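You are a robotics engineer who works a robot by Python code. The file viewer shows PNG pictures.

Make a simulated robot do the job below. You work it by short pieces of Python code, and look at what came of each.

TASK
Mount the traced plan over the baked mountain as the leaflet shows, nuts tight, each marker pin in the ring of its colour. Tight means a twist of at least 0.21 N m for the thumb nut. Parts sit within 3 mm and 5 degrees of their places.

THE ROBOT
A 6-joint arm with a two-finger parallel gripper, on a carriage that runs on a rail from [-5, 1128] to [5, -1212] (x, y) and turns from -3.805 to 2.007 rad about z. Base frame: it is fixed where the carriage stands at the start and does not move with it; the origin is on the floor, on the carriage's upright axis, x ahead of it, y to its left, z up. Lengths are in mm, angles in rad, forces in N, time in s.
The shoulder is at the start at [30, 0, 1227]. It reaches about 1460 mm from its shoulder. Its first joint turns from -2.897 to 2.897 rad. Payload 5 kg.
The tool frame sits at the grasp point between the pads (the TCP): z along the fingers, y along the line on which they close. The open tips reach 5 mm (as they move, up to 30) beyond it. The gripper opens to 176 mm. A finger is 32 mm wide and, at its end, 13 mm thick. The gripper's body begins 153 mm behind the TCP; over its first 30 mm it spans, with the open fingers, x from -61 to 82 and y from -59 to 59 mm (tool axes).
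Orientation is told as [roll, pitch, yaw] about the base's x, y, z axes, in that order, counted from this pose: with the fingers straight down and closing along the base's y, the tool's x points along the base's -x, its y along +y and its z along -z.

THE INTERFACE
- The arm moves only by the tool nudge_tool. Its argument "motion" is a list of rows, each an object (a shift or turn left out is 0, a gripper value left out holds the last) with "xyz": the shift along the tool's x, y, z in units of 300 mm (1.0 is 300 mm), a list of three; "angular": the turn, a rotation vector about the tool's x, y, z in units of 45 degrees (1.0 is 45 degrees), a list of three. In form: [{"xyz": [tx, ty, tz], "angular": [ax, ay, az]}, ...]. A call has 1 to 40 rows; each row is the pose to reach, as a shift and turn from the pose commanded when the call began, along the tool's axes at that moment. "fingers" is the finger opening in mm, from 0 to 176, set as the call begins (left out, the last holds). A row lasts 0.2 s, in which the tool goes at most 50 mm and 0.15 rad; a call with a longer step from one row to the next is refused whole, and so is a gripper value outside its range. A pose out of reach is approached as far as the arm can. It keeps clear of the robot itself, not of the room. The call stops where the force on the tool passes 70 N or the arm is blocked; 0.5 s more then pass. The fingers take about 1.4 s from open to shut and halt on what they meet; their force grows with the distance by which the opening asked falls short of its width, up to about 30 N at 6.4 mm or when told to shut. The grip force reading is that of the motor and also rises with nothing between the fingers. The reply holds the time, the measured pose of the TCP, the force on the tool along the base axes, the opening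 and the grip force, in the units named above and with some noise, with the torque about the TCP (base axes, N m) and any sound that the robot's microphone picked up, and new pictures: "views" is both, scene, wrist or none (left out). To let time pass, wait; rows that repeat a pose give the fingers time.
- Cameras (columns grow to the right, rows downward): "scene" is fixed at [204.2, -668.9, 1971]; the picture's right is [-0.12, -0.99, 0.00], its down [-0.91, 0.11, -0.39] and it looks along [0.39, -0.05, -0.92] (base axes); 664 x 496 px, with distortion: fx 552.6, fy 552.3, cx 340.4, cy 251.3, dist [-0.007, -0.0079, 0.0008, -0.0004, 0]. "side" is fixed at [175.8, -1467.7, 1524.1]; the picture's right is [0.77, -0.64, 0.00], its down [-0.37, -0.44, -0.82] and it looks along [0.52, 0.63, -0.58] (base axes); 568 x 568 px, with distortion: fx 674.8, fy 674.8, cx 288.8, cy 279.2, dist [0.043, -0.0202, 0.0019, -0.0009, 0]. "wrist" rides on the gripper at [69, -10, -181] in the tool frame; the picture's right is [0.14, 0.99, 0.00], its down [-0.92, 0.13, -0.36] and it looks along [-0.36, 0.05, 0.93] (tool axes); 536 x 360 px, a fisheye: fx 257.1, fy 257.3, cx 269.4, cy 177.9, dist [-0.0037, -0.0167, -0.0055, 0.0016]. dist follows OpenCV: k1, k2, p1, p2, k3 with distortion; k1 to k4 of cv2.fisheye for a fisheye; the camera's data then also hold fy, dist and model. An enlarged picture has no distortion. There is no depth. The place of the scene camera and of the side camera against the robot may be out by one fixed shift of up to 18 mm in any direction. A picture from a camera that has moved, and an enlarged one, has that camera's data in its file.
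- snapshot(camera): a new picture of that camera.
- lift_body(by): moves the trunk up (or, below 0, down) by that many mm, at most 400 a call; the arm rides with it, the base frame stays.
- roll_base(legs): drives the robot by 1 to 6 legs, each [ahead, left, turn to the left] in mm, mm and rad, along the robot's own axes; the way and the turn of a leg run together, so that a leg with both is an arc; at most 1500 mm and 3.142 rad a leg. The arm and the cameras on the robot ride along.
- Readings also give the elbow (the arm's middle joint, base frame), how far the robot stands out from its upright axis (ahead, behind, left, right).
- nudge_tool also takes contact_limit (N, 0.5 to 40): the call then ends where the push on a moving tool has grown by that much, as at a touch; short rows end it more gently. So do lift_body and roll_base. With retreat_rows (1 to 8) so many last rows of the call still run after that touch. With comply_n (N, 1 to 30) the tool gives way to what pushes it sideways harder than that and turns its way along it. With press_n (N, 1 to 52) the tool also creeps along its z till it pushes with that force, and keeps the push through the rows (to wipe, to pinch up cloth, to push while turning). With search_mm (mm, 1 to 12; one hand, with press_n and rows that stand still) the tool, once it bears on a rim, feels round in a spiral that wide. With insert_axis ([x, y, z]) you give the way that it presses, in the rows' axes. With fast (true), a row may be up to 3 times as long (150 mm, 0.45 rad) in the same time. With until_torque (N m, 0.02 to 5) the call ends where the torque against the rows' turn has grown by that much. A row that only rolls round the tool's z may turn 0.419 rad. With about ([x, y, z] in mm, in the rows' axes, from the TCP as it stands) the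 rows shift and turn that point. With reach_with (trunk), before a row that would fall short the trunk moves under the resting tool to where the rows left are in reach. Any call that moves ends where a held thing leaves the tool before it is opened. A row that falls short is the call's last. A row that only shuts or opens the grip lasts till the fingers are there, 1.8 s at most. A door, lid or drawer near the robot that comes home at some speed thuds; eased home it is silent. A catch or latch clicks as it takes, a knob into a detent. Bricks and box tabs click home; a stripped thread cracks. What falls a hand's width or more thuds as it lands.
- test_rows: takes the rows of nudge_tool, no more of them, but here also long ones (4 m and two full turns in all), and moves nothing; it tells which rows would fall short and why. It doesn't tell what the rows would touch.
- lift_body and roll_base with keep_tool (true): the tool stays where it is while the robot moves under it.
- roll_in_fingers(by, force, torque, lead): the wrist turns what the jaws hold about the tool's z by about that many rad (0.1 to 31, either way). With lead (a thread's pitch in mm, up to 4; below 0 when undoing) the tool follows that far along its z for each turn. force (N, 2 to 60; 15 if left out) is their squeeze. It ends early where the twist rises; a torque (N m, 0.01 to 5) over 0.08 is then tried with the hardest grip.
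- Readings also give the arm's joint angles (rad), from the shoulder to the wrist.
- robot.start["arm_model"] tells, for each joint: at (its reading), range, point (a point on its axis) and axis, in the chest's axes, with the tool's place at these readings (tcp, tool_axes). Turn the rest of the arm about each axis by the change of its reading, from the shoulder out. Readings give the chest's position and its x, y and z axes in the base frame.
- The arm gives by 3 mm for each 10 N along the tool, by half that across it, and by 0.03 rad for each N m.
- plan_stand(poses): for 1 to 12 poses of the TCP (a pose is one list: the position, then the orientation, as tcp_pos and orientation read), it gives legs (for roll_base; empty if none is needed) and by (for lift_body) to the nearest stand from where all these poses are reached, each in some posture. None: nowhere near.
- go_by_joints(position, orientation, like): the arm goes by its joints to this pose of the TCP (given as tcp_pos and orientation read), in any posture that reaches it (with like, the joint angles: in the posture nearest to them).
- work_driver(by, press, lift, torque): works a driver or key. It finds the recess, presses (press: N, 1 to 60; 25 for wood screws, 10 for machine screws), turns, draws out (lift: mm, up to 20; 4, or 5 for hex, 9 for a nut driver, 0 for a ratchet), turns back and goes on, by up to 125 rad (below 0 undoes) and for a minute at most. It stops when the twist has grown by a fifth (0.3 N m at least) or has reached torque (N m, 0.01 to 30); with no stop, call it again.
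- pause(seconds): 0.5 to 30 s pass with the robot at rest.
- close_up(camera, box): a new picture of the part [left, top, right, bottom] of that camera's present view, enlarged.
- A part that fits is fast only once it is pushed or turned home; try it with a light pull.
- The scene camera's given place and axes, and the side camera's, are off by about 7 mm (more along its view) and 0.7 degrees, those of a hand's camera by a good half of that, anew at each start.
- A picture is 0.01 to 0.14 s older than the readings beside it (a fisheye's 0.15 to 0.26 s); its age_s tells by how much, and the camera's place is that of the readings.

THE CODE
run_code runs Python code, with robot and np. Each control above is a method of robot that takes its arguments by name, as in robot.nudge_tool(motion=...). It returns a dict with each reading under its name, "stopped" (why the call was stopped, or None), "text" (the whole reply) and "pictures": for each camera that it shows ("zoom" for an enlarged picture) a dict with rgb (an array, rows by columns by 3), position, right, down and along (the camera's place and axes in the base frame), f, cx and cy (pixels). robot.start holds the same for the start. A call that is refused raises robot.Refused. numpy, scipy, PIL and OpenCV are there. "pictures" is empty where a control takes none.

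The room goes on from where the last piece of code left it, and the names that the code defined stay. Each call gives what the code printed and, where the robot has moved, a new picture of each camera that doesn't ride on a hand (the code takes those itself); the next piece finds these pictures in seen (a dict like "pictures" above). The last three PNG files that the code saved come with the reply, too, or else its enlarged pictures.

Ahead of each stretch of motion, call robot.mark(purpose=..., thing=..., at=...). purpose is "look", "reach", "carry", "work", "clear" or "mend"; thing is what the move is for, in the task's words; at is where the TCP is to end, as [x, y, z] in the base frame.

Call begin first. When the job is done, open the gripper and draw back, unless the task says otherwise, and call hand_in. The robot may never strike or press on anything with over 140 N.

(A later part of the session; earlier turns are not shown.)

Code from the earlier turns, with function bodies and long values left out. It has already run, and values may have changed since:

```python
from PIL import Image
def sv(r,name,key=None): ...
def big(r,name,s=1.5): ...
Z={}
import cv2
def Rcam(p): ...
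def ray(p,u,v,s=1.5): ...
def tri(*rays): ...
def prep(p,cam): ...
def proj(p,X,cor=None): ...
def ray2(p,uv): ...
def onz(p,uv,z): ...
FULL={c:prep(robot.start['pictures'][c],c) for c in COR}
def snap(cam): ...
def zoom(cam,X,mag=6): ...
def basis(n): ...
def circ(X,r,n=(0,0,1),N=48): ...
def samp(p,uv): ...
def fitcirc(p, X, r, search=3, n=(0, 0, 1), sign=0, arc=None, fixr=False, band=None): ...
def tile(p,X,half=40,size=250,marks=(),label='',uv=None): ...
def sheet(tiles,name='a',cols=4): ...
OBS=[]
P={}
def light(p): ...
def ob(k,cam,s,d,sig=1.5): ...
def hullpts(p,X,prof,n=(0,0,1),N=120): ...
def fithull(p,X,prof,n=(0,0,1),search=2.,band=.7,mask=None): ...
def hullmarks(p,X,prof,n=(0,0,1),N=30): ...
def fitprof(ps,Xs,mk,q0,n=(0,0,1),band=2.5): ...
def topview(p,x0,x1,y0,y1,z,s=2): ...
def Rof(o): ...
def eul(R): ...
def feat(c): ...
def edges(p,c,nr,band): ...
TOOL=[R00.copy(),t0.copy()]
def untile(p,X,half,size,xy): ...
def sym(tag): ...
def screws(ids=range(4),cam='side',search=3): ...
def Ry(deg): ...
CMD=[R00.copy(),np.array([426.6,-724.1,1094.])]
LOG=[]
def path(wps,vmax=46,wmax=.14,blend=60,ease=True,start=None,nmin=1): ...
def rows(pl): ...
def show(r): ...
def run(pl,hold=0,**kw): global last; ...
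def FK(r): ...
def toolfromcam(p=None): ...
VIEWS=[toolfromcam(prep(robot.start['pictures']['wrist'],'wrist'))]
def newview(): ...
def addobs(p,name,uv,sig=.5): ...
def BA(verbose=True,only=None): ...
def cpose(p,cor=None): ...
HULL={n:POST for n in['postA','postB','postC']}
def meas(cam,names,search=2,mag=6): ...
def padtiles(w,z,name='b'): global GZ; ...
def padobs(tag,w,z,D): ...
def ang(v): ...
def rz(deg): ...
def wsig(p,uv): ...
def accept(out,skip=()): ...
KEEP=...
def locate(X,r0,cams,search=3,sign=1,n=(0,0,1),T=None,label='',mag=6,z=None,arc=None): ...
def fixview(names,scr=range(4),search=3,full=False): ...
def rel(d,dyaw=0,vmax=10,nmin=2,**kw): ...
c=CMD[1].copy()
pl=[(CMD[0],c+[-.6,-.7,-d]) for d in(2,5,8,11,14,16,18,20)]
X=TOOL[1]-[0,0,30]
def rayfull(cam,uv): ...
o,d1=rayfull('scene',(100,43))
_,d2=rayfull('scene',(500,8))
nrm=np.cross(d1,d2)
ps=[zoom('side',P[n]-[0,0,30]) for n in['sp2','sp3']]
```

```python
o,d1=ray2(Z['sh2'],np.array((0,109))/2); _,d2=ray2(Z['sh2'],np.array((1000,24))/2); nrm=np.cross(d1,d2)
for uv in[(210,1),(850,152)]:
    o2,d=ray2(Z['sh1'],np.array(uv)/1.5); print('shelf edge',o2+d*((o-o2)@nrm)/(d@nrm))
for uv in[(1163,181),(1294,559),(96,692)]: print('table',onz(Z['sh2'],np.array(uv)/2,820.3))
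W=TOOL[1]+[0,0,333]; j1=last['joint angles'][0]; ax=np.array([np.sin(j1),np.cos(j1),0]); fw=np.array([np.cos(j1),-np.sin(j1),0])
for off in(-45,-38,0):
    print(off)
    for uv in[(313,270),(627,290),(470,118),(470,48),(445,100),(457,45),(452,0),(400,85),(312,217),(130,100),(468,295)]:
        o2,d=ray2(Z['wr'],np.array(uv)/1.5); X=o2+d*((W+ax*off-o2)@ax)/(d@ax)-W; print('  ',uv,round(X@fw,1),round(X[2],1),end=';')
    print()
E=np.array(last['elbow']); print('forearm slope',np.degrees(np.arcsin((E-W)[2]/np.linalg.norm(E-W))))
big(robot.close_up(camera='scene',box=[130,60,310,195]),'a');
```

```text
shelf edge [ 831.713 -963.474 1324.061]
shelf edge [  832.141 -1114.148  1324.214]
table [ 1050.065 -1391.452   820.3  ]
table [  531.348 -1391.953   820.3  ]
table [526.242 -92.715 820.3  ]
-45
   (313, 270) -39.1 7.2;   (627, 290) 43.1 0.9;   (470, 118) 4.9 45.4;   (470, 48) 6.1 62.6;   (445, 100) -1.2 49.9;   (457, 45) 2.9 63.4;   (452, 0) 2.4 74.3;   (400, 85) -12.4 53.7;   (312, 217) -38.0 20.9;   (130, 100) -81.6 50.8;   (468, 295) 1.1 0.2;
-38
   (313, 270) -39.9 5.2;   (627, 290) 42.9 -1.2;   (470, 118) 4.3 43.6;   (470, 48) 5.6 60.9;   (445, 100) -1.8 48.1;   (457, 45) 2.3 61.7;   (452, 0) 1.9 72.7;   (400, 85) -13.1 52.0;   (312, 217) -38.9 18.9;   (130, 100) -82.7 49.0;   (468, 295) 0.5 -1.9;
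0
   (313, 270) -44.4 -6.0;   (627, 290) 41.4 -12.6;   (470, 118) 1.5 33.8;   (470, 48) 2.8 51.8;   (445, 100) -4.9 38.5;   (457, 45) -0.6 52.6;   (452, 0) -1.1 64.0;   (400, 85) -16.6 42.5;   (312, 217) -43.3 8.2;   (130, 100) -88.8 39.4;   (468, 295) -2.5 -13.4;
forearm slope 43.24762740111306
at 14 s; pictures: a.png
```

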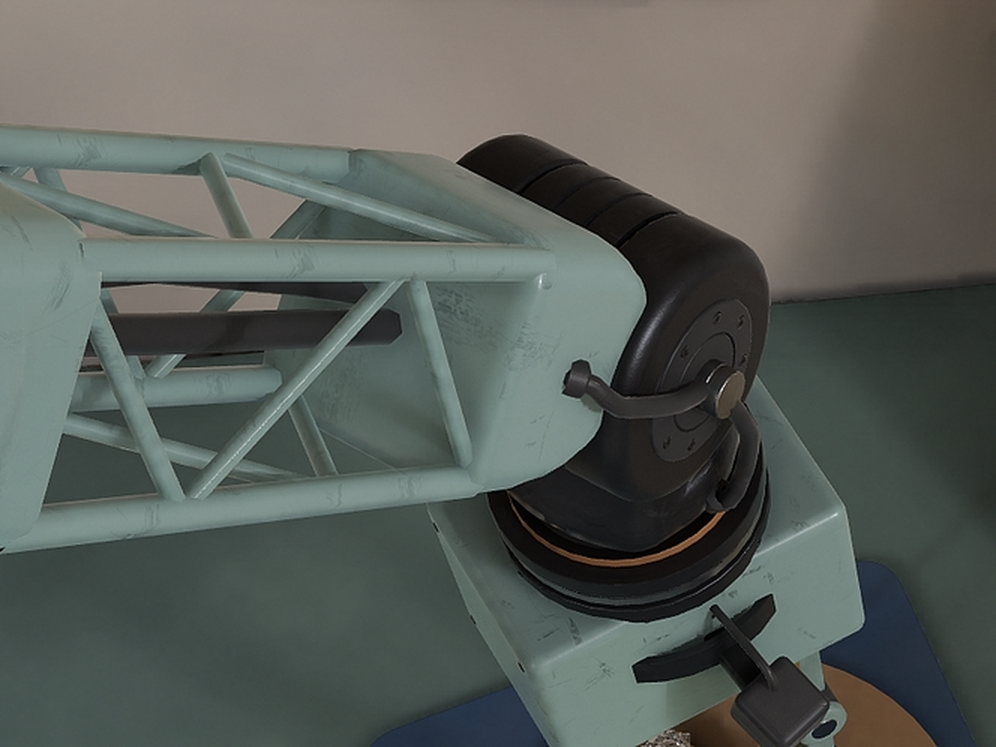

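```python
def est(r):
    return (np.array(r['tcp_pos'])+FK(r)[1])/2
def run(pl,hold=0,quiet=False,**kw):
    global last
    pl=pl+[pl[-1]]*hold; start=[CMD[0].copy(),CMD[1].copy()]
    r=robot.nudge_tool(motion=rows(pl),**kw); last=r
    if r['stopped'] or 'press_n' in kw or 'comply_n' in kw:
        m=est(r); pts=[start[1]]+[p for _,p in pl]; best=None
        for i in range(len(pl)):
            a,b=pts[i],pts[i+1]; u=np.clip((m-a)@(b-a)/max((b-a)@(b-a),1e-9),0,1); q=a+u*(b-a)
            if best is None or np.linalg.norm(q-m)<best[0]: best=(np.linalg.norm(q-m),q,pl[i][0])
        CMD[:]=[best[2],best[1]] if 'contact_limit' in kw else [pl[-1][0],m]
        print(r['text'].split('\n')[-1])
    else: CMD[:]=[pl[-1][0],pl[-1][1].copy()]
    TOOL[:]=[Rof(r['orientation']),np.array(r['tcp_pos'],float)]
    show(r); print('   cmd',CMD[1],eul(CMD[0]),'err',est(r)-CMD[1],'j',r['joint angles'],{k:v for k,v in r.items() if 'sound' in k or 'heard' in k}); LOG.append(([CMD[0].copy(),CMD[1].copy()],{k:v for k,v in r.items() if k!='pictures'}))
    return r
def still(n): return [(CMD[0].copy(),CMD[1].copy())]*n
CMD[1]=np.array([763.3,-558.6,866.])
robot.mark(purpose='clear',thing='baked mountain',at=[680,-600,955])
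run(still(2)+path([([763,-558.6,925],None),([680,-600,955],None)],vmax=36,blend=25),fingers=58)
robot.mark(purpose='reach',thing='spacer',at=[662,-1139,894])
e0=est(last); r=robot.roll_base(legs=[[2,-510,0]]); last=r; print(r['text']); print(est(r)-e0, FK(r)[1])
CMD[:]=[Rof(r['orientation']),est(r)]
newview(); Image.fromarray(FULL['wrist']['rgb']).resize((1072,720),Image.LANCZOS).save('b.png')
o2,T2=meas('wrist',['sp1','sp2','sp3','n2','n3','phR','phL','ringB','h1'],search=4)
so,T3=screws(search=4); sheet(T2+T3,'a',6)
```

```text
t 17.1 stop None tcp [680.2, -600.4, 954.6] ori [-0.003, -0.001, 0.441] F [-0.4, -0.4, 0.0] M [0.0, 0.0, -0.02] w 58.1 0.0
   cmd [ 680. -600.  955.] [0.    0.    0.439] err [0.529 0.029 0.013] j [0.744, 0.888, 0.0, 1.508, -0.002, 0.744, -1.182] {}
clock: 20.5
tcp_pos: [691.6, -1102.9, 954.0]
orientation: [0.003, -0.001, 0.454]
contact_force: [0.1, -0.7, -0.3]
moment: [0.03, -0.02, 0.0]
grip_width: 58.1
gripper_force: 0.0
joint angles: [0.745, 0.89, 0.0, 1.503, 0.0, 0.75, -1.183]
elbow: [428.6, -865.6, 1596.5]
trunk travel left (down, up): [-194.0, 156.0]
robot x, y, heading: [2.2, -515.2, 0.016]
stands out: [754.0, 247.0, 1872.0, 931.0]
chest position: [2.5, -513.4, 1227.3]
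chest axes: [[0.9999, 0.0145, -0.0001], [-0.0145, 0.9999, 0.0], [0.0001, 0.0, 1.0]]
[  11.414 -503.476   -0.938] [  692.286 -1103.994   954.149]
view 7 [  691.855 -1104.089   954.962] [0.002 0.001 0.455] FK [  692.286 -1103.994   954.149] [0.001 0.001 0.452]
wrist sp1 [-1.32  0.13  0.  ] r 3.35 e 0.043
wrist sp2 [-1.13  0.32  0.  ] r 3.48 e 0.010
wrist sp3 [-0.97  0.46  0.  ] r 3.47 e 0.017
wrist n2 [-1.1   0.15  0.  ] r 3.27 e 0.012
wrist n3 [-1.1   0.27  0.  ] r 3.27 e 0.010
wrist phR [-1.11 -0.    0.  ] r 6.59 e 0.043
wrist phL [-1.   -0.86  0.  ] r 6.54 e 0.045
wrist ringB [-1.33 -0.27  0.  ] r 13.43 e 0.053
wrist h1 [-1.42 -0.03  0.  ] r 3.28 e 0.031
T_s0 [3.417 1.662 3.85 ] 3.45 0.131
T_s1 [ 1.948  0.959 -2.294] 2.92 0.258
T_s2 [3.186 1.558 0.195] 3.0 0.184
T_s3 [-3.057 -1.485 -3.996] 2.4 0.192
at 20 s; pictures: scene, side, b.png, a.png
```

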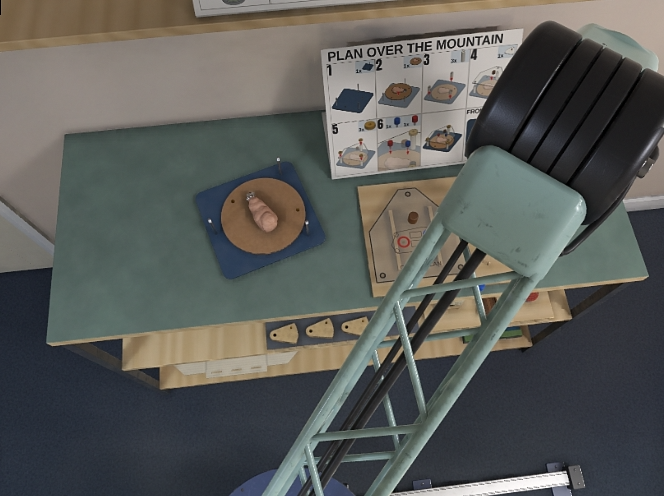

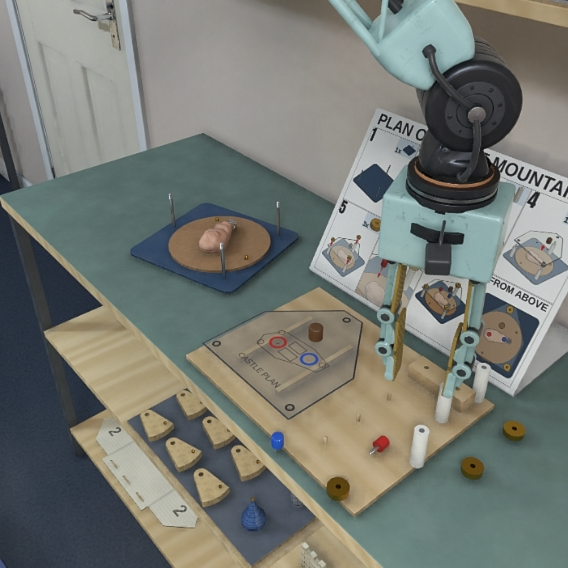

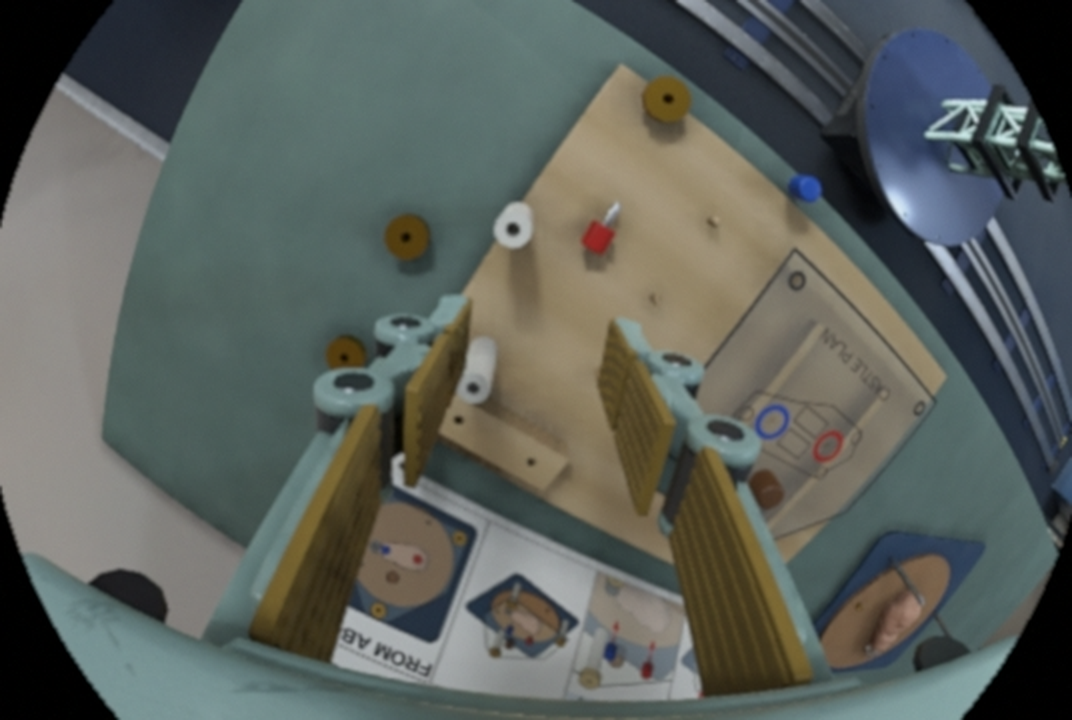

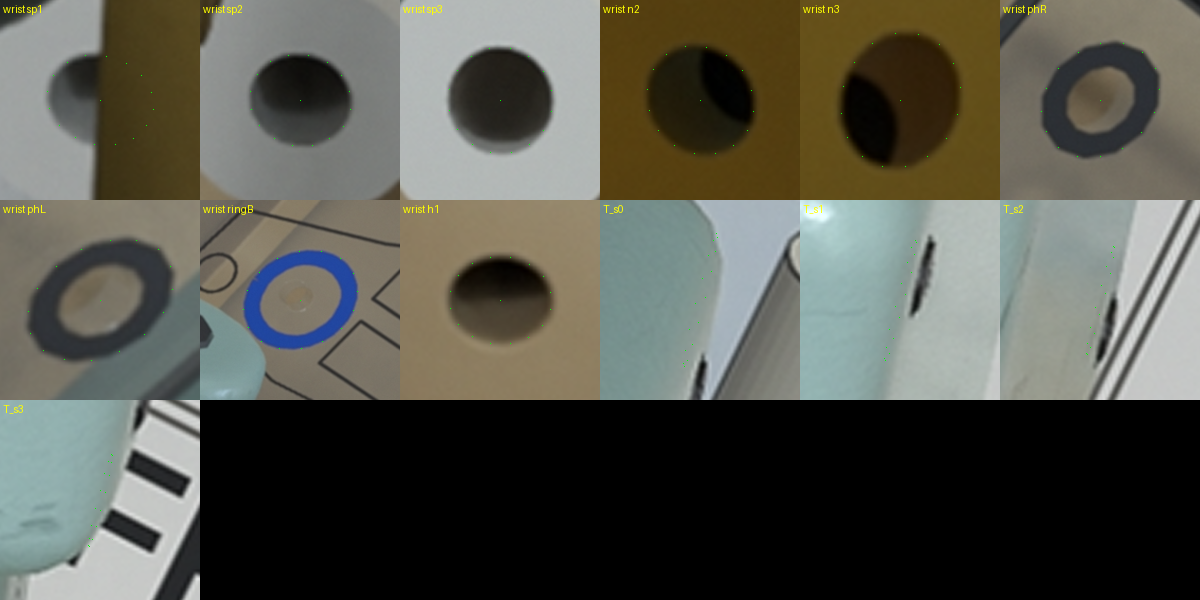

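```python
accept(o2,['sp1']); BA(only=('sp','n','post','ph'))
o1,T1=meas('scene',['postA','postB','postC']); o3,T3=meas('side',['postA','postB','postC'])
KEEP['wrist','red']=zoom('wrist',[640,-1090,838]); KEEP['wrist','red']['view']=len(VIEWS)-1
KEEP['wrist','blue']=zoom('wrist',[543,-1008,845]); KEEP['wrist','blue']['view']=len(VIEWS)-1
s=P['sp3']
r=run(path([([s[0],s[1],935],Ry(25)),([s[0],s[1],896],None)],vmax=25,blend=15),fingers=40)
newview(); T=[]; x=locate(s,3.5,['wrist'],T=T,label='sp3'); print(TOOL[0].T@(x-TOOL[1]))
sheet([tile(zoom(c,s,m),s,270,500) for c,m in[('side',5),('wrist',4)]],'b')
```

```text
scene [ -3.   10.3   9.1 -10.    3.3  -4.9] sd [1.3 1.8 1.  1.5 1.1 0.6]
side [ 0.4 10.8  9.5 -1.9 -0.5 -1.1] sd [0.9 0.9 0.9 0.7 0.8 0.7]
wrist [ 1.4 -5.1 -0.5  4.1 -0.4 -4.5] sd [0.3 0.4 0.8 1.2 1.  0.9]
views [[-0.2  0.  -0.2  0.1 -0.1 -0.1]
 [-0.  -0.   0.  -0.   0.   0. ]
 [ 0.3 -0.1  0.1  1.2 -0.7 -0.3]] tool [  692.125 -1104.183   955.054] [ 0.003 -0.     0.455]
n1 [  799.18 -1185.9    833.44] sd [0.6 0.5 1. ] si0.0 sc0.0
n2 [  707.41 -1188.97   833.44] sd [0.5 0.5 1. ] si0.0 sc0.2 wr0.4
n3 [  553.23 -1109.06   841.28] sd [0.5 0.4 0.9] si0.1 sc0.1 wr0.3
phL [ 588.46 -806.13  844.14] sd [0.3 0.3 0.8] si0.2 wr0.1 sc0.1 wr1.0 wr0.5
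phR [ 588.99 -976.54  844.19] sd [0.4 0.4 0.8] si0.0 sc0.2 wr0.3
phT [ 777.28 -890.71  844.17] sd [0.4 0.4 0.8] si0.1 sc0.2 wr0.0 wr1.1 wr3.7
postA [ 734.34 -451.2   902.38] sd [0.4 0.4 0.8] si0.4 wr0.3 wr0.4 sc0.7 wr0.6 wr2.5
postB [ 870.72 -606.53  902.37] sd [0.4 0.4 0.8] si1.1 sc0.7 wr1.2 sc0.2 wr1.0
postC [ 707.79 -656.1   902.39] sd [0.3 0.3 0.8] si0.3 wr0.4 sc0.3 wr1.5 wr1.5
sp1 [  810.95 -1118.16   886.42] sd [0.5 0.4 0.9] si0.1 sc0.2
sp2 [  743.74 -1110.41   886.4 ] sd [0.5 0.4 0.9] si0.1 sc0.2 wr0.2
sp3 [  661.65 -1138.72   886.36] sd [0.5 0.4 0.9] si0.3 sc0.1 wr0.6
scene postA [0.09 0.21 0.09] r 0.09 e 0.030
scene postB [-0.28 -0.   -0.18] r -0.49 e 0.162
scene postC [0.14 0.05 0.07] r 0.13 e 0.029
side postA [ 0.05 -0.01  0.03] r -0.07 e 0.025
side postB [ 0.26 -0.07  0.2 ] r -0.09 e 0.029
side postC [ 0.07 -0.07 -0.03] r 0.00 e 0.053
t 22.1 stop None tcp [661.2, -1138.3, 897.9] ori [0.005, 0.001, 0.439] F [0.0, 0.3, -0.8] M [0.0, -0.03, 0.01] w 39.8 0.1
   cmd [  661.648 -1138.72    896.   ] [0.    0.    0.436] err [ 0.607 -0.097  1.497] j [0.796, 0.956, 0.0, 1.499, 0.0, 0.689, -1.222] {}
view 8 [  662.808 -1139.003   897.604] [0.004 0.    0.44 ] FK [  663.311 -1139.333   897.094] [0.002 0.001 0.44 ]
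   sp3 wrist [  662.14 -1137.49   886.36] r 3.53 e 0.006
[-0.046  1.612 11.247]
at 22 s; pictures: scene, side, b.png
```

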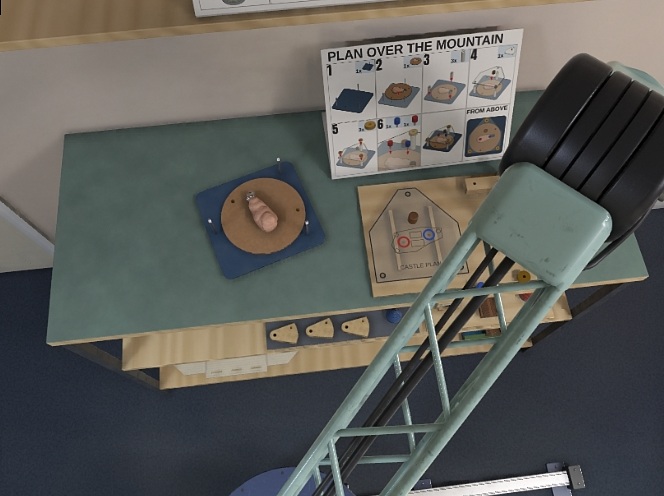

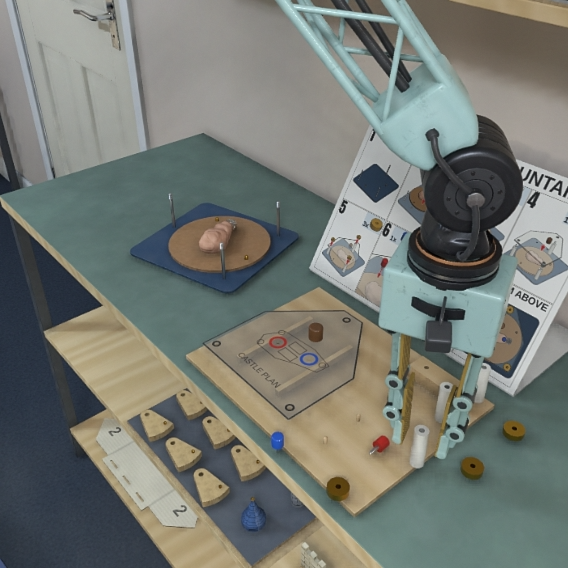

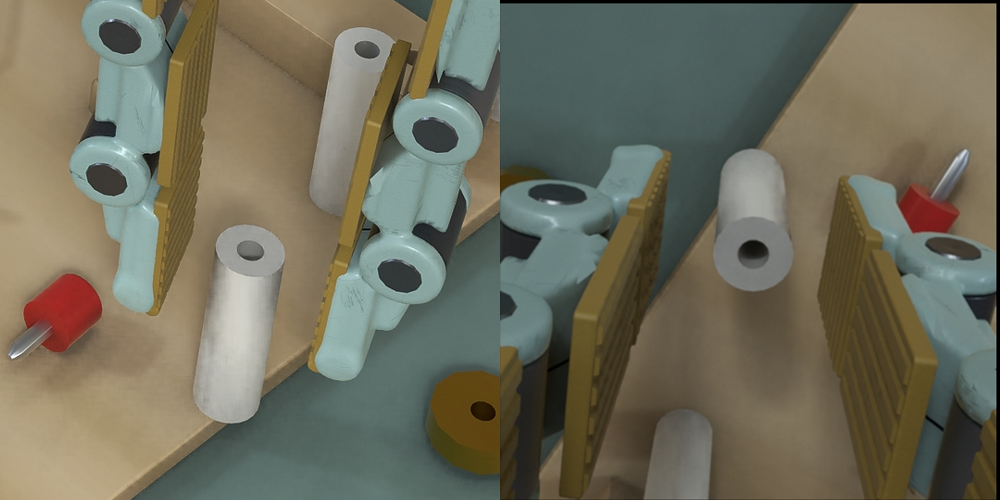

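```python
run([(CMD[0],CMD[1]+CMD[0]@[0,1.2,0])],fingers=0)
A=P['postA']
robot.mark(purpose='carry',thing='spacer',at=[float(A[0]),float(A[1]),897])
r=run(path([(CMD[1]+[0,0,96],None),([A[0],A[1],996],None),([A[0],A[1],977],None)],blend=45),hold=1)
SPC=[(9.03,0),(9.03,-58)]
def intool(X): return TOOL[0].T@(X-TOOL[1])
def spacercheck(post,top_tool,others=()):
    newview(); T=fixview([post]+list(others))
    top=locate(TOOL[0]@top_tool+TOOL[1],3.5,['wrist'],T=T,label='top',search=4)
    ps=zoom('side',top-[0,0,50]); pw=zoom('wrist',top-[0,0,50]); rs=[]
    for p in(ps,pw):
        dn=proj(p,top-[0,0,58])-proj(p,top); dn/=np.linalg.norm(dn)
        uv,X,dil,e=fithull(p,top-[0,0,58],[(9.03,0),(9.03,20)],search=2.5,mask=lambda c,nr:nr@dn>-.15); rs.append(ray2(p,uv)); print(p['cam'],'bottom',X,round(dil,2),round(e,3))
    bot,e=tri(*rs); print('bottom',bot,e,'in tool',intool(bot),'top',top,intool(top)); print('bottom-post',bot-P[post])
    sheet(T,'a',6); sheet([tile(p,bot,35*p['f']/np.linalg.norm(bot-p['t0']),560,[circ(bot,9),P[post],circ(top,9)]) for p in(ps,pw)],'b')
    return bot,top
bot,top=spacercheck('postA',np.array([0,0,11.2]),['postC','pegB'])
```

```text
t 22.8 stop None tcp [661.3, -1138.1, 897.7] ori [0.005, 0.001, 0.439] F [-0.3, -0.2, 1.0] M [-0.01, 0.01, -0.01] w 17.7 29.5
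   cmd [  661.141 -1137.632   896.   ] [0.    0.    0.436] err [ 0.484 -0.409  1.113] j [0.796, 0.955, 0.0, 1.503, 0.0, 0.688, -1.223] {}
t 27.3 stop None tcp [733.3, -451.8, 975.4] ori [0.005, -0.001, 0.439] F [-0.8, -0.5, -0.2] M [0.02, -0.05, 0.0] w 17.7 29.9
   cmd [ 734.342 -451.198  977.   ] [0.    0.    0.436] err [-0.771 -0.937 -1.384] j [-0.07, 0.682, 0.0, 1.972, 0.009, 0.489, -0.363] {}
view 9 [ 733.606 -451.292  976.613] [ 0.004 -0.001  0.441] FK [ 733.841 -452.47   975.832] [ 0.004 -0.     0.439]
wrist postA [-2.7   2.28 -0.26] r 0.11 e 0.248
wrist postC [-0.61 -0.19  0.03] r 0.19 e 0.039
wrist pegB [ 0.52 -1.18  0.72] r -0.01 e 0.126
T_s0 [ 0.733  0.349 -0.634] 2.06 0.048
T_s1 [ 0.738  0.352 -0.73 ] 2.08 0.049
T_s2 [ 0.572  0.273 -0.734] 2.07 0.047
T_s3 [ 0.417  0.199 -0.553] 2.08 0.048
scene [-2.9 10.4  9.2 -9.9  3.2 -4.8] sd [1.3 1.8 1.  1.5 1.1 0.6]
side [ 0.4 11.   9.5 -1.8 -0.5 -1.1] sd [0.9 0.9 0.9 0.7 0.8 0.7]
wrist [ 1.4 -5.1 -0.4  4.  -0.1 -4.5] sd [0.3 0.4 0.8 1.2 1.  0.9]
views [[ 0.3 -0.1  0.1  1.1 -0.7 -0.3]
 [ 0.  -0.  -0.   0.  -0.  -0. ]
 [ 0.1  0.1 -0.3  1.1  0.7  0.1]] tool [ 733.717 -451.227  976.299] [ 0.005 -0.001  0.441]
T_s0 [ -30.51  -59.58 -226.23] sd [0.7 0.6 0.8] si0.1 si0.4 si0.4 si0.2 si0.2
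T_s1 [  31.65  -59.48 -226.28] sd [0.6 0.5 0.8] si0.2 si0.1 si0.2 si0.2 si0.2
T_s2 [ -30.4   -59.71 -167.12] sd [0.6 0.5 0.8] si0.5 si0.1 si0.6 si0.4 si0.2 si0.3
T_s3 [  31.77  -59.63 -167.18] sd [0.5 0.5 0.8] si0.2 si0.1 si0.3 si0.1 si0.1 si0.2
pegB [ 770.46 -638.3   841.06] sd [0.4 0.4 0.8] si0.3 wr0.4 sc0.6 wr0.4 wr3.6
postA [ 734.34 -451.22  902.42] sd [0.3 0.3 0.8] si0.4 wr0.3 wr0.4 sc0.6 wr0.5 wr2.4
postC [ 707.76 -656.09  902.43] sd [0.3 0.3 0.8] si0.5 wr0.5 sc0.3 wr1.5 wr1.5 wr2.9
   top wrist [ 733.73 -451.63  965.1 ] r 2.90 e 0.134
Traceback (most recent call last):
  File "code28", line 18, in <module>
    bot,top=spacercheck('postA',np.array([0,0,11.2]),['postC','pegB'])
            ~~~~~~~~~~~^^^^^^^^^^^^^^^^^^^^^^^^^^^^^^^^^^^^^^^^^^^^^^^
  File "code28", line 11, in spacercheck
    ps=zoom('side',top-[0,0,50]); pw=zoom('wrist',top-[0,0,50]); rs=[]
                   ~~~^~~~~~~~~
TypeError: unsupported operand type(s) for -: 'NoneType' and 'list'
at 27 s; pictures: scene, side, 230_zoom.png, 231_zoom.png, 232_zoom.png
```

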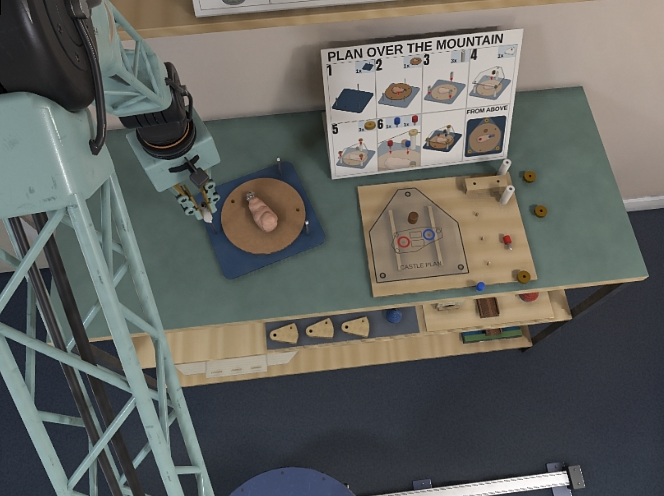

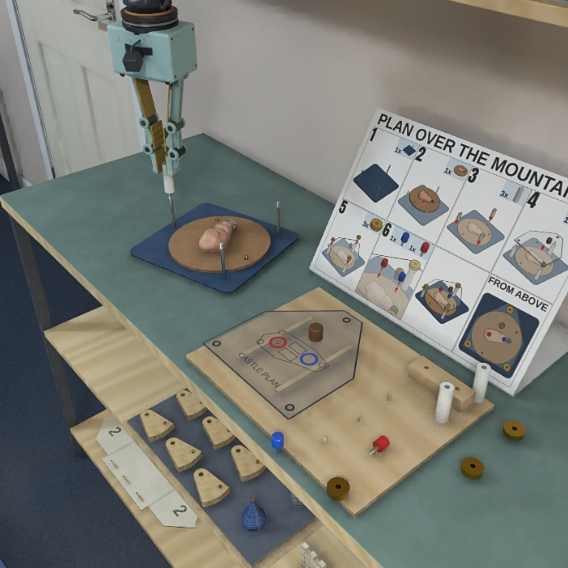

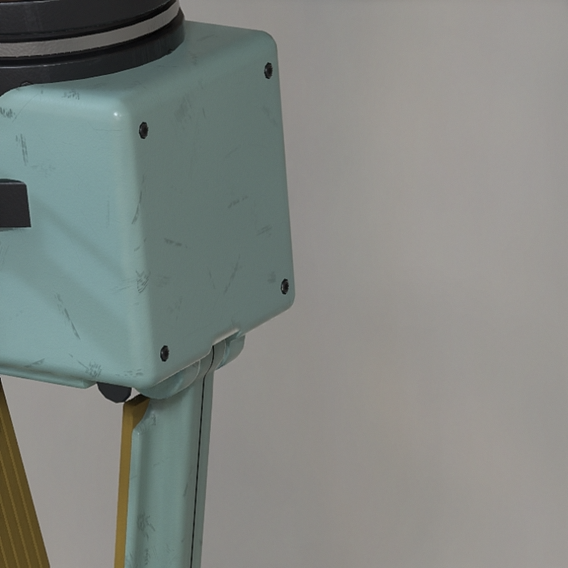

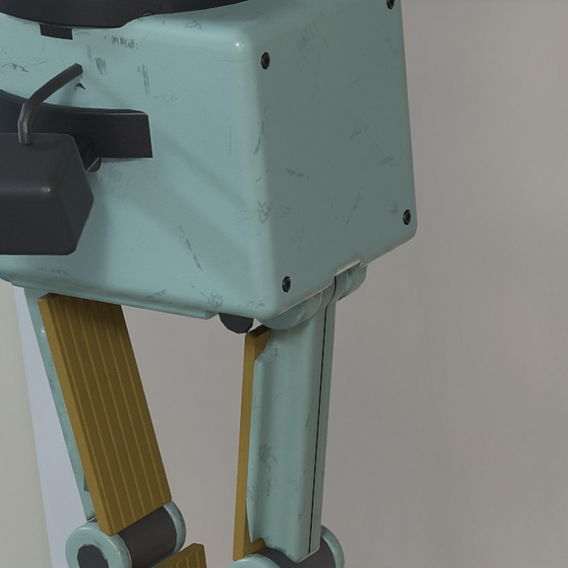

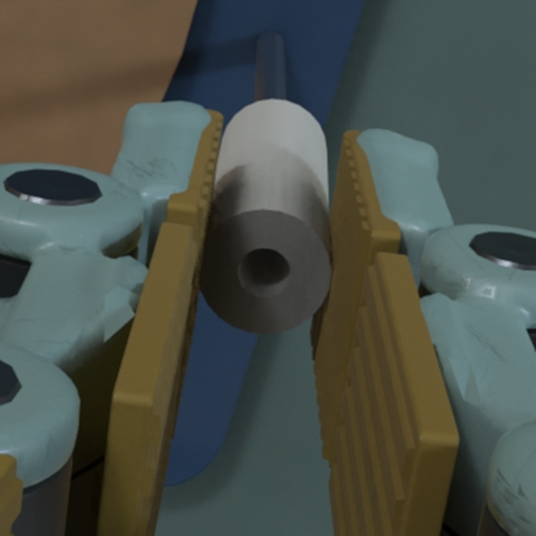

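```python
OBS[:]=[o for o in OBS if not(o[0]['view']==9 and o[1]=='pegB')]; HULL['pegA']=HULL['pegB']=[(1.72,0),(2.88,-2.4),(2.88,-7.5)]; BA(False)
def spacerbot(post,bot_tool,cams=('side','wrist')):
    b0=TOOL[0]@bot_tool+TOOL[1]; ps=[zoom(c,b0) for c in cams]; rs=[]
    for p in ps:
        dn=proj(p,b0)-proj(p,b0+[0,0,20]); dn/=np.linalg.norm(dn)
        uv,X,dil,e=fithull(p,b0,[(9.03,0),(9.03,12)],search=3,mask=lambda c,nr:nr@dn>-.15); rs.append(ray2(p,uv)); print(p['cam'],'bottom',X,round(dil,2),round(e,3))
    bot,e=tri(*rs); print('bottom',bot,e,'in tool',intool(bot)); print('bottom-post',bot-P[post])
    sheet([tile(p,bot,25*p['f']/np.linalg.norm(bot-p['t0']),420,[circ(bot,9),P[post],circ(P[post]-[0,0,74.6],3,N=12)]) for p in ps],'b')
    return bot
bot=spacerbot('postA',np.array([0,0,69.2]),('side','wrist','scene'))
```

```text
side bottom [ 733.799 -451.151  907.082] 0.07 0.048
wrist bottom [ 734.222 -450.279  907.358] 0.25 0.06
scene bottom [ 733.989 -450.543  907.347] 0.19 0.048
bottom [ 734.38  -450.246  906.542] [0.08, 0.11, 0.13] in tool [-0.974  0.476 69.749]
bottom-post [0.077 0.932 4.085]
at 27 s; pictures: b.png
```

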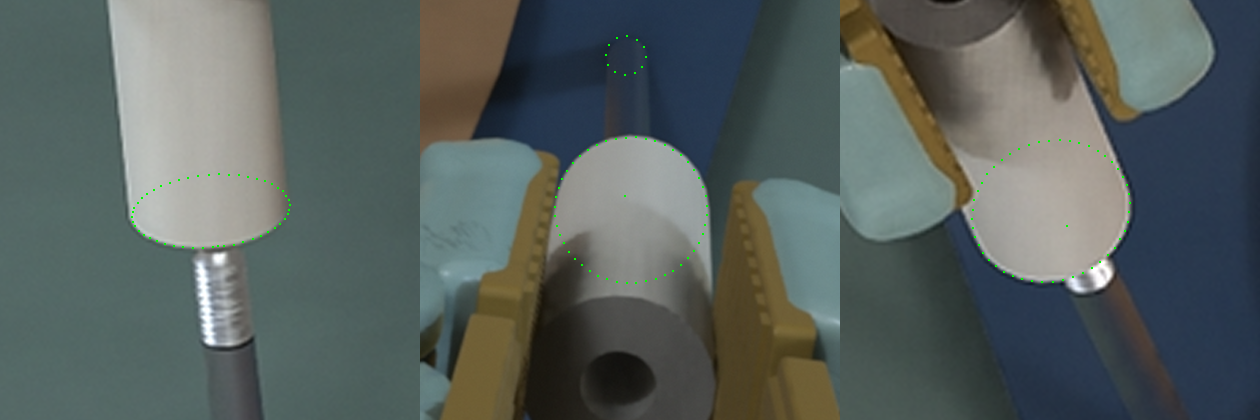

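```python
def lower(dxy,total,limit,first=(1.5,4,7,10),step=5,tail=(4,2),over=2,**kw):
    c=CMD[1].copy(); ds=[d for d in first if d<total-tail[0]]
    a=ds[-1] if ds else 0; n=int(np.ceil((total-tail[0]-a)/step)); ds+=list(np.linspace(a,total-tail[0],n+1)[1:])+[total-t for t in tail[1:]]+[total]+([total+over] if over else [])
    return run([(CMD[0],c+[dxy[0],dxy[1],-d]) for d in ds],contact_limit=limit,**kw)
def look(X,cams=('side','wrist'),mm=45,name='b',marks=()):
    T=[]
    for c in cams:
        if c=='wrist': snap(c)
        d=np.linalg.norm(np.array(X)-FULL[c]['t0']); mag=min(6,min(FULL[c]['rgb'].shape[:2])*d/FULL[c]['f']/(2*mm)*(1.3 if c=='wrist' else 1))
        p=zoom(c,X,mag); T.append(tile(p,X,mm*p['f']/d,560,marks))
    sheet(T,name)
r=lower([0,-.7],79,4); look(P['postA']-[0,0,35],mm=60)
```

```text
stopped in row 17: the force on the tool changed by as much as was asked; the commanded pose now lies on the row's line, as far along as the tool got
t 31.2 stop stopped in row 17: the force on the tool changed by as much as was asked; the commanded pose now lies on the row's line, as far along as the tool got tcp [731.7, -452.4, 909.8] ori [0.005, 0.001, 0.439] F [0.2, -0.2, 0.8] M [0.02, 0.05, 0.01] w 17.7 29.7
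   cmd [ 734.342 -451.898  909.6  ] [0.    0.    0.436] err [-1.592 -0.042  0.   ] j [-0.072, 0.773, 0.0, 1.981, 0.007, 0.391, -0.361] {}
at 31 s; pictures: scene, side, b.png
```

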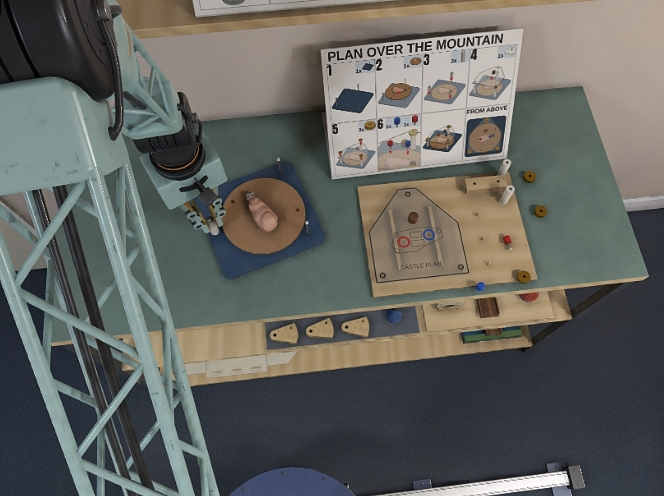

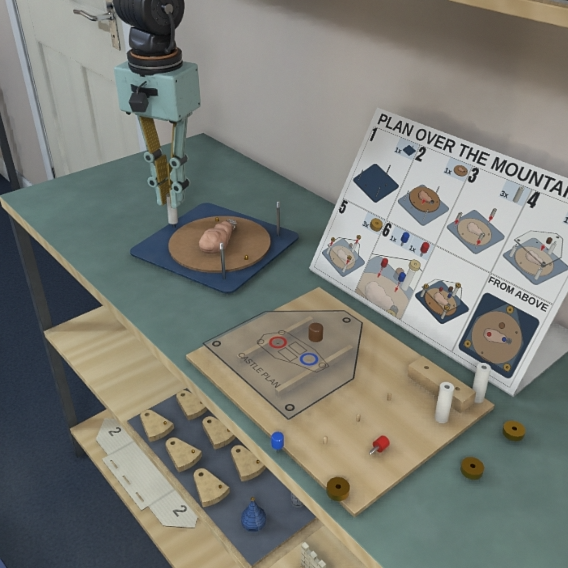

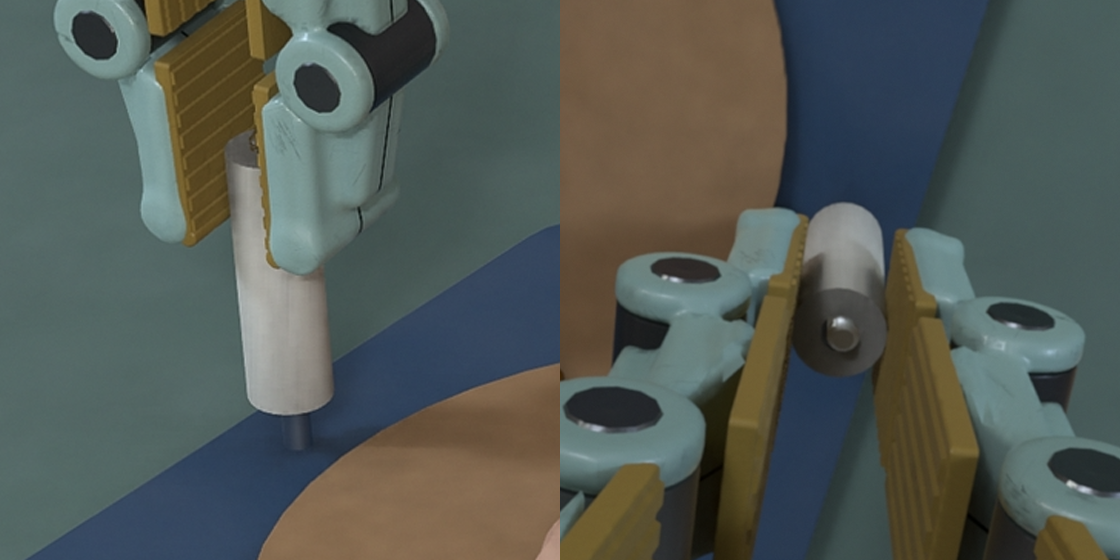

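```python
o1,T1=meas('scene',['postB','postC']); o3,T3=meas('side',['postB','postC'])
r=lower([1.0,.5],12,6,first=(2,5)); look(P['postA']-[0,0,35],mm=60)
o1,T1=meas('scene',['postB','postC']); o3,T3=meas('side',['postB','postC'])
```

```text
scene postB [0.12 0.2  0.09] r -0.13 e 0.197
scene postC [0.16 0.05 0.08] r 0.13 e 0.027
side postB [ 0.37 -0.18  0.17] r -0.23 e 0.081
side postC [ 0.09 -0.09 -0.04] r -0.00 e 0.054
stopped in row 6: the force on the tool changed by as much as was asked; the commanded pose now lies on the row's line, as far along as the tool got
t 33.2 stop stopped in row 6: the force on the tool changed by as much as was asked; the commanded pose now lies on the row's line, as far along as the tool got tcp [732.4, -450.9, 897.3] ori [0.005, 0.007, 0.439] F [-3.0, 0.1, 1.1] M [0.01, 0.07, 0.02] w 17.7 29.6
   cmd [ 735.342 -451.398  897.11 ] [0.    0.    0.436] err [-1.529  0.38   0.   ] j [-0.072, 0.792, 0.0, 1.977, 0.009, 0.377, -0.363] {}
scene postB [0.14 0.23 0.1 ] r -0.14 e 0.178
scene postC [0.16 0.05 0.08] r 0.13 e 0.032
side postB [ 0.38 -0.19  0.17] r -0.24 e 0.069
side postC [ 0.1  -0.09 -0.03] r 0.00 e 0.052
at 33 s; pictures: scene, side, b.png
```

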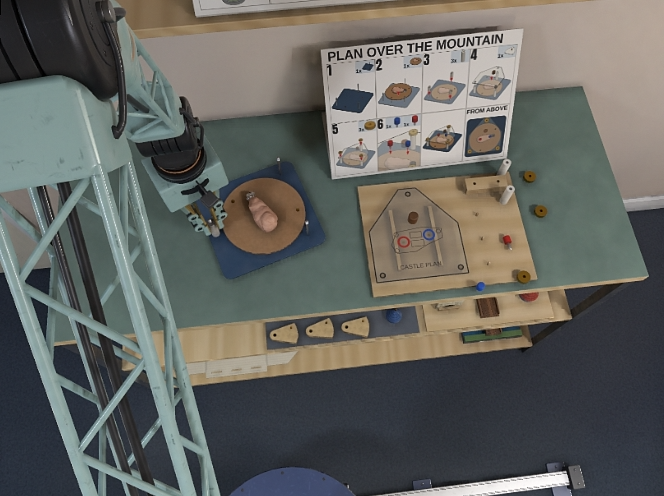

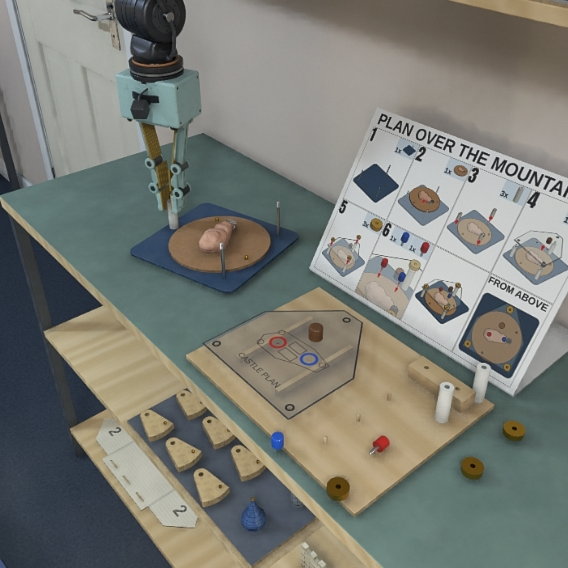

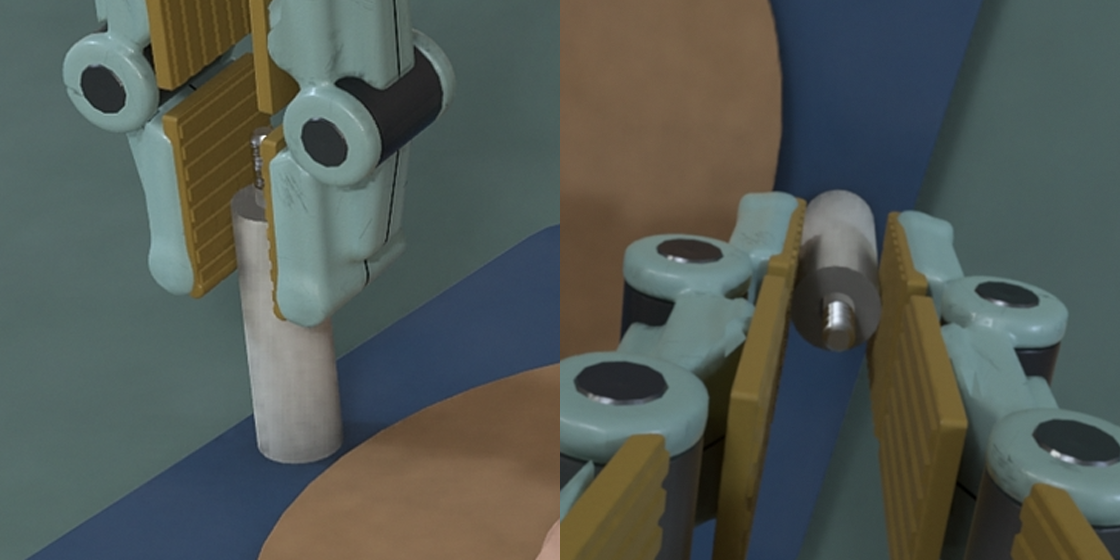

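```python
def leave_and_go(thing_old,up,thing,wps,fingers,**kw):
    robot.mark(purpose='clear',thing=thing_old,at=[float(CMD[1][0]),float(CMD[1][1]),float(up)])
    pl=still(2)+path([([CMD[1][0],CMD[1][1],up],None)],vmax=30)
    run(pl,fingers=fingers)
    robot.mark(purpose='reach',thing=thing,at=[float(v) for v in wps[-1][0]])
    return run(path(wps,**kw),hold=1)
s=P['sp2']
robot.mark(purpose='clear',thing='spacer',at=[734,-451,897])
run(still(1),fingers=38)
robot.mark(purpose='reach',thing='spacer',at=[float(s[0]),float(s[1]),896])
r=run(path([([734,-451,975],None),([s[0],s[1],975],None),([s[0],s[1],896],None)],blend=30),hold=1)
newview(); T=[]; x=locate(s,3.5,['wrist'],T=T,label='sp2'); print(intool(x) if x is not None else None)
look(s)
```

```text
t 34.0 stop None tcp [735.6, -452.1, 897.0] ori [0.001, -0.003, 0.442] F [0.3, -0.6, 0.3] M [0.0, 0.03, 0.01] w 37.9 0.1
   cmd [ 735.342 -451.398  897.11 ] [0.    0.    0.436] err [ 0.487 -0.614 -0.297] j [-0.072, 0.791, 0.0, 1.981, 0.003, 0.367, -0.358] {}
t 38.7 stop None tcp [743.2, -1109.9, 896.4] ori [-0.002, 0.004, 0.436] F [-0.1, -0.3, -0.8] M [-0.02, -0.02, -0.01] w 37.8 0.1
   cmd [  743.742 -1110.385   896.   ] [0.    0.    0.436] err [-0.423  0.395  0.542] j [0.712, 1.002, 0.0, 1.379, -0.003, 0.761, -1.131] {}
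view 10 [  742.8   -1110.354   897.416] [-0.001  0.001  0.438] FK [  743.437 -1110.08    896.684] [-0.001  0.002  0.436]
   sp2 wrist [  744.32 -1109.29   886.42] r 3.54 e 0.007
[-1.84   0.323 10.99 ]
at 39 s; pictures: scene, side, b.png
```

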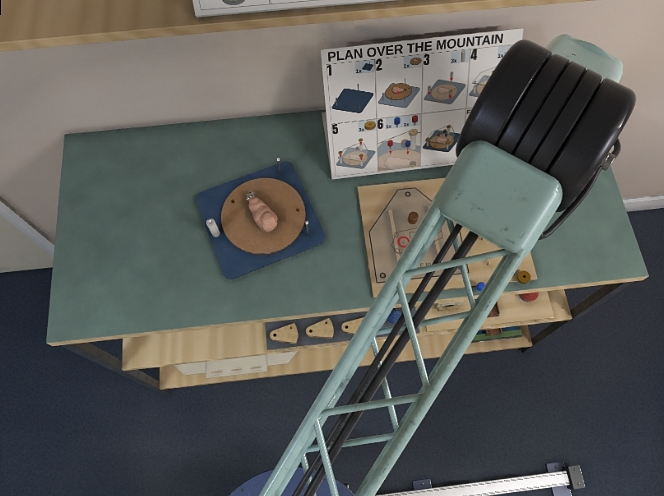

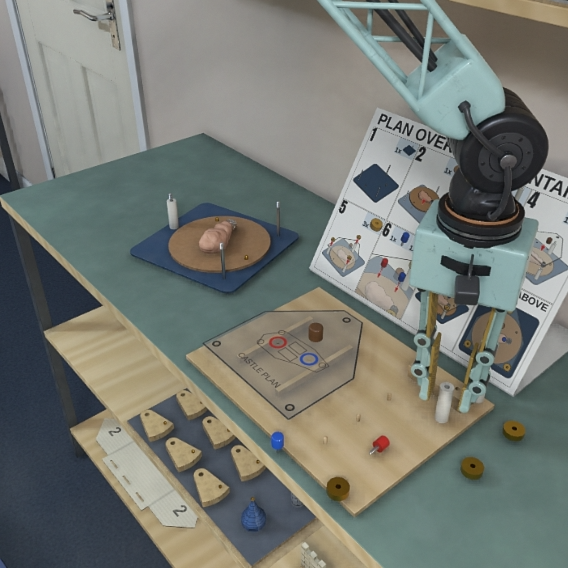

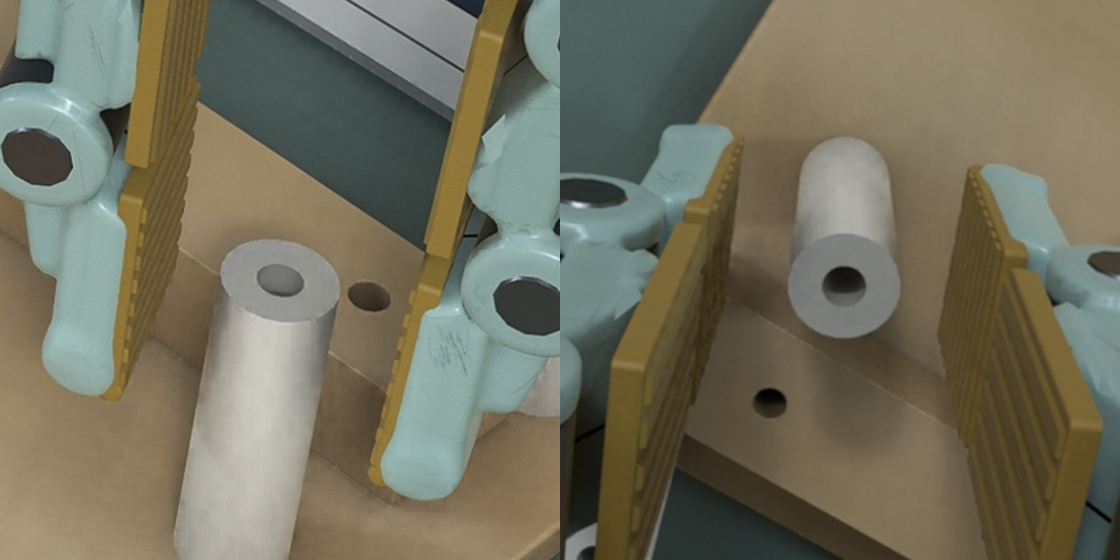

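```python
run(still(1),fingers=0)
A=P['postC']-CMD[0]@[-1.6,0,0]
robot.mark(purpose='carry',thing='spacer',at=[float(A[0]),float(A[1]),897])
r=run(path([(CMD[1]+[0,0,100],None),([A[0],A[1],997],None),([A[0],A[1],977],None)],blend=40),hold=1)
newview(); T=fixview(['phL','phT'])
bot=spacerbot('postC',np.array([-1.6,0,69.2]),('side','wrist'))
```

```text
t 39.5 stop None tcp [743.3, -1110.0, 896.2] ori [-0.002, 0.004, 0.436] F [0.1, 0.0, -0.7] M [-0.02, 0.03, -0.01] w 16.7 29.3
   cmd [  743.742 -1110.385   896.   ] [0.    0.    0.436] err [-0.487  0.135  0.376] j [0.712, 1.002, 0.0, 1.379, -0.005, 0.761, -1.131] {}
t 42.9 stop None tcp [705.2, -657.8, 976.2] ori [0.0, 0.002, 0.436] F [0.2, 0.0, -0.1] M [0.03, 0.03, -0.01] w 16.7 29.5
   cmd [ 706.287 -656.765  977.   ] [0.    0.    0.436] err [-0.594 -1.087 -0.623] j [0.225, 0.668, 0.0, 2.007, -0.003, 0.468, -0.644] {}
view 11 [ 705.301 -658.48   977.468] [0.001 0.002 0.436] FK [ 706.185 -657.903  976.554] [-0.     0.002  0.436]
wrist phL [-0.64  0.64  0.  ] r 6.57 e 0.043
wrist phT [-2.35  1.3   0.  ] r 6.52 e 0.046
T_s0 [-0.161 -0.075  0.113] 2.08 0.032
T_s1 [0.137 0.064 0.009] 2.09 0.035
T_s2 [-0.098 -0.046  0.226] 2.08 0.044
T_s3 [0.173 0.081 0.071] 2.07 0.033
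scene [ -2.8  10.    8.9 -10.3   3.1  -4.9] sd [1.3 1.8 1.  1.5 1.1 0.6]
side [ 0.3 10.9  9.6 -1.8 -0.5 -1.2] sd [0.8 0.9 0.9 0.7 0.7 0.7]
wrist [ 1.5 -5.  -0.7  4.2 -0.8 -5. ] sd [0.3 0.4 0.8 1.2 1.  0.9]
views [[ 0.2 -0.1 -0.3  0.6  0.3  0.1]
 [-0.   0.   0.   0.   0.   0. ]
 [ 0.3 -0.2  0.  -1.3 -1.4  1.2]] tool [ 705.556 -658.709  977.482] [-0.001  0.001  0.437]
T_s0 [ -30.33  -59.47 -226.31] sd [0.6 0.5 0.8] si0.3 si0.6 si0.3 si0.1 si0.2 si0.3
T_s1 [  31.81  -59.41 -226.38] sd [0.6 0.5 0.8] si0.3 si0.2 si0.2 si0.3 si0.2 si0.3
T_s2 [ -30.29  -59.55 -167.22] sd [0.6 0.5 0.8] si0.6 si0.1 si0.8 si0.3 si0.1 si0.3 si0.3
T_s3 [  31.89  -59.5  -167.29] sd [0.5 0.5 0.8] si0.2 si0.1 si0.4 si0.1 si0.2 si0.3 si0.1
phL [ 588.31 -806.14  844.37] sd [0.3 0.3 0.8] si0.2 wr0.1 sc0.2 wr0.8 wr0.6 wr0.5
phT [ 777.02 -890.66  844.4 ] sd [0.4 0.3 0.8] si0.1 sc0.3 wr0.1 wr0.8 wr2.7 wr3.8
side bottom [ 707.01  -657.943  908.564] 0.03 0.029
wrist bottom [ 706.425 -658.001  908.166] -0.41 0.087
bottom [ 706.503 -658.227  908.829] [0.27, 0.27] in tool [-1.156  0.073 68.652]
bottom-post [-1.113 -2.106  6.206]
at 43 s; pictures: scene, side, b.png
```

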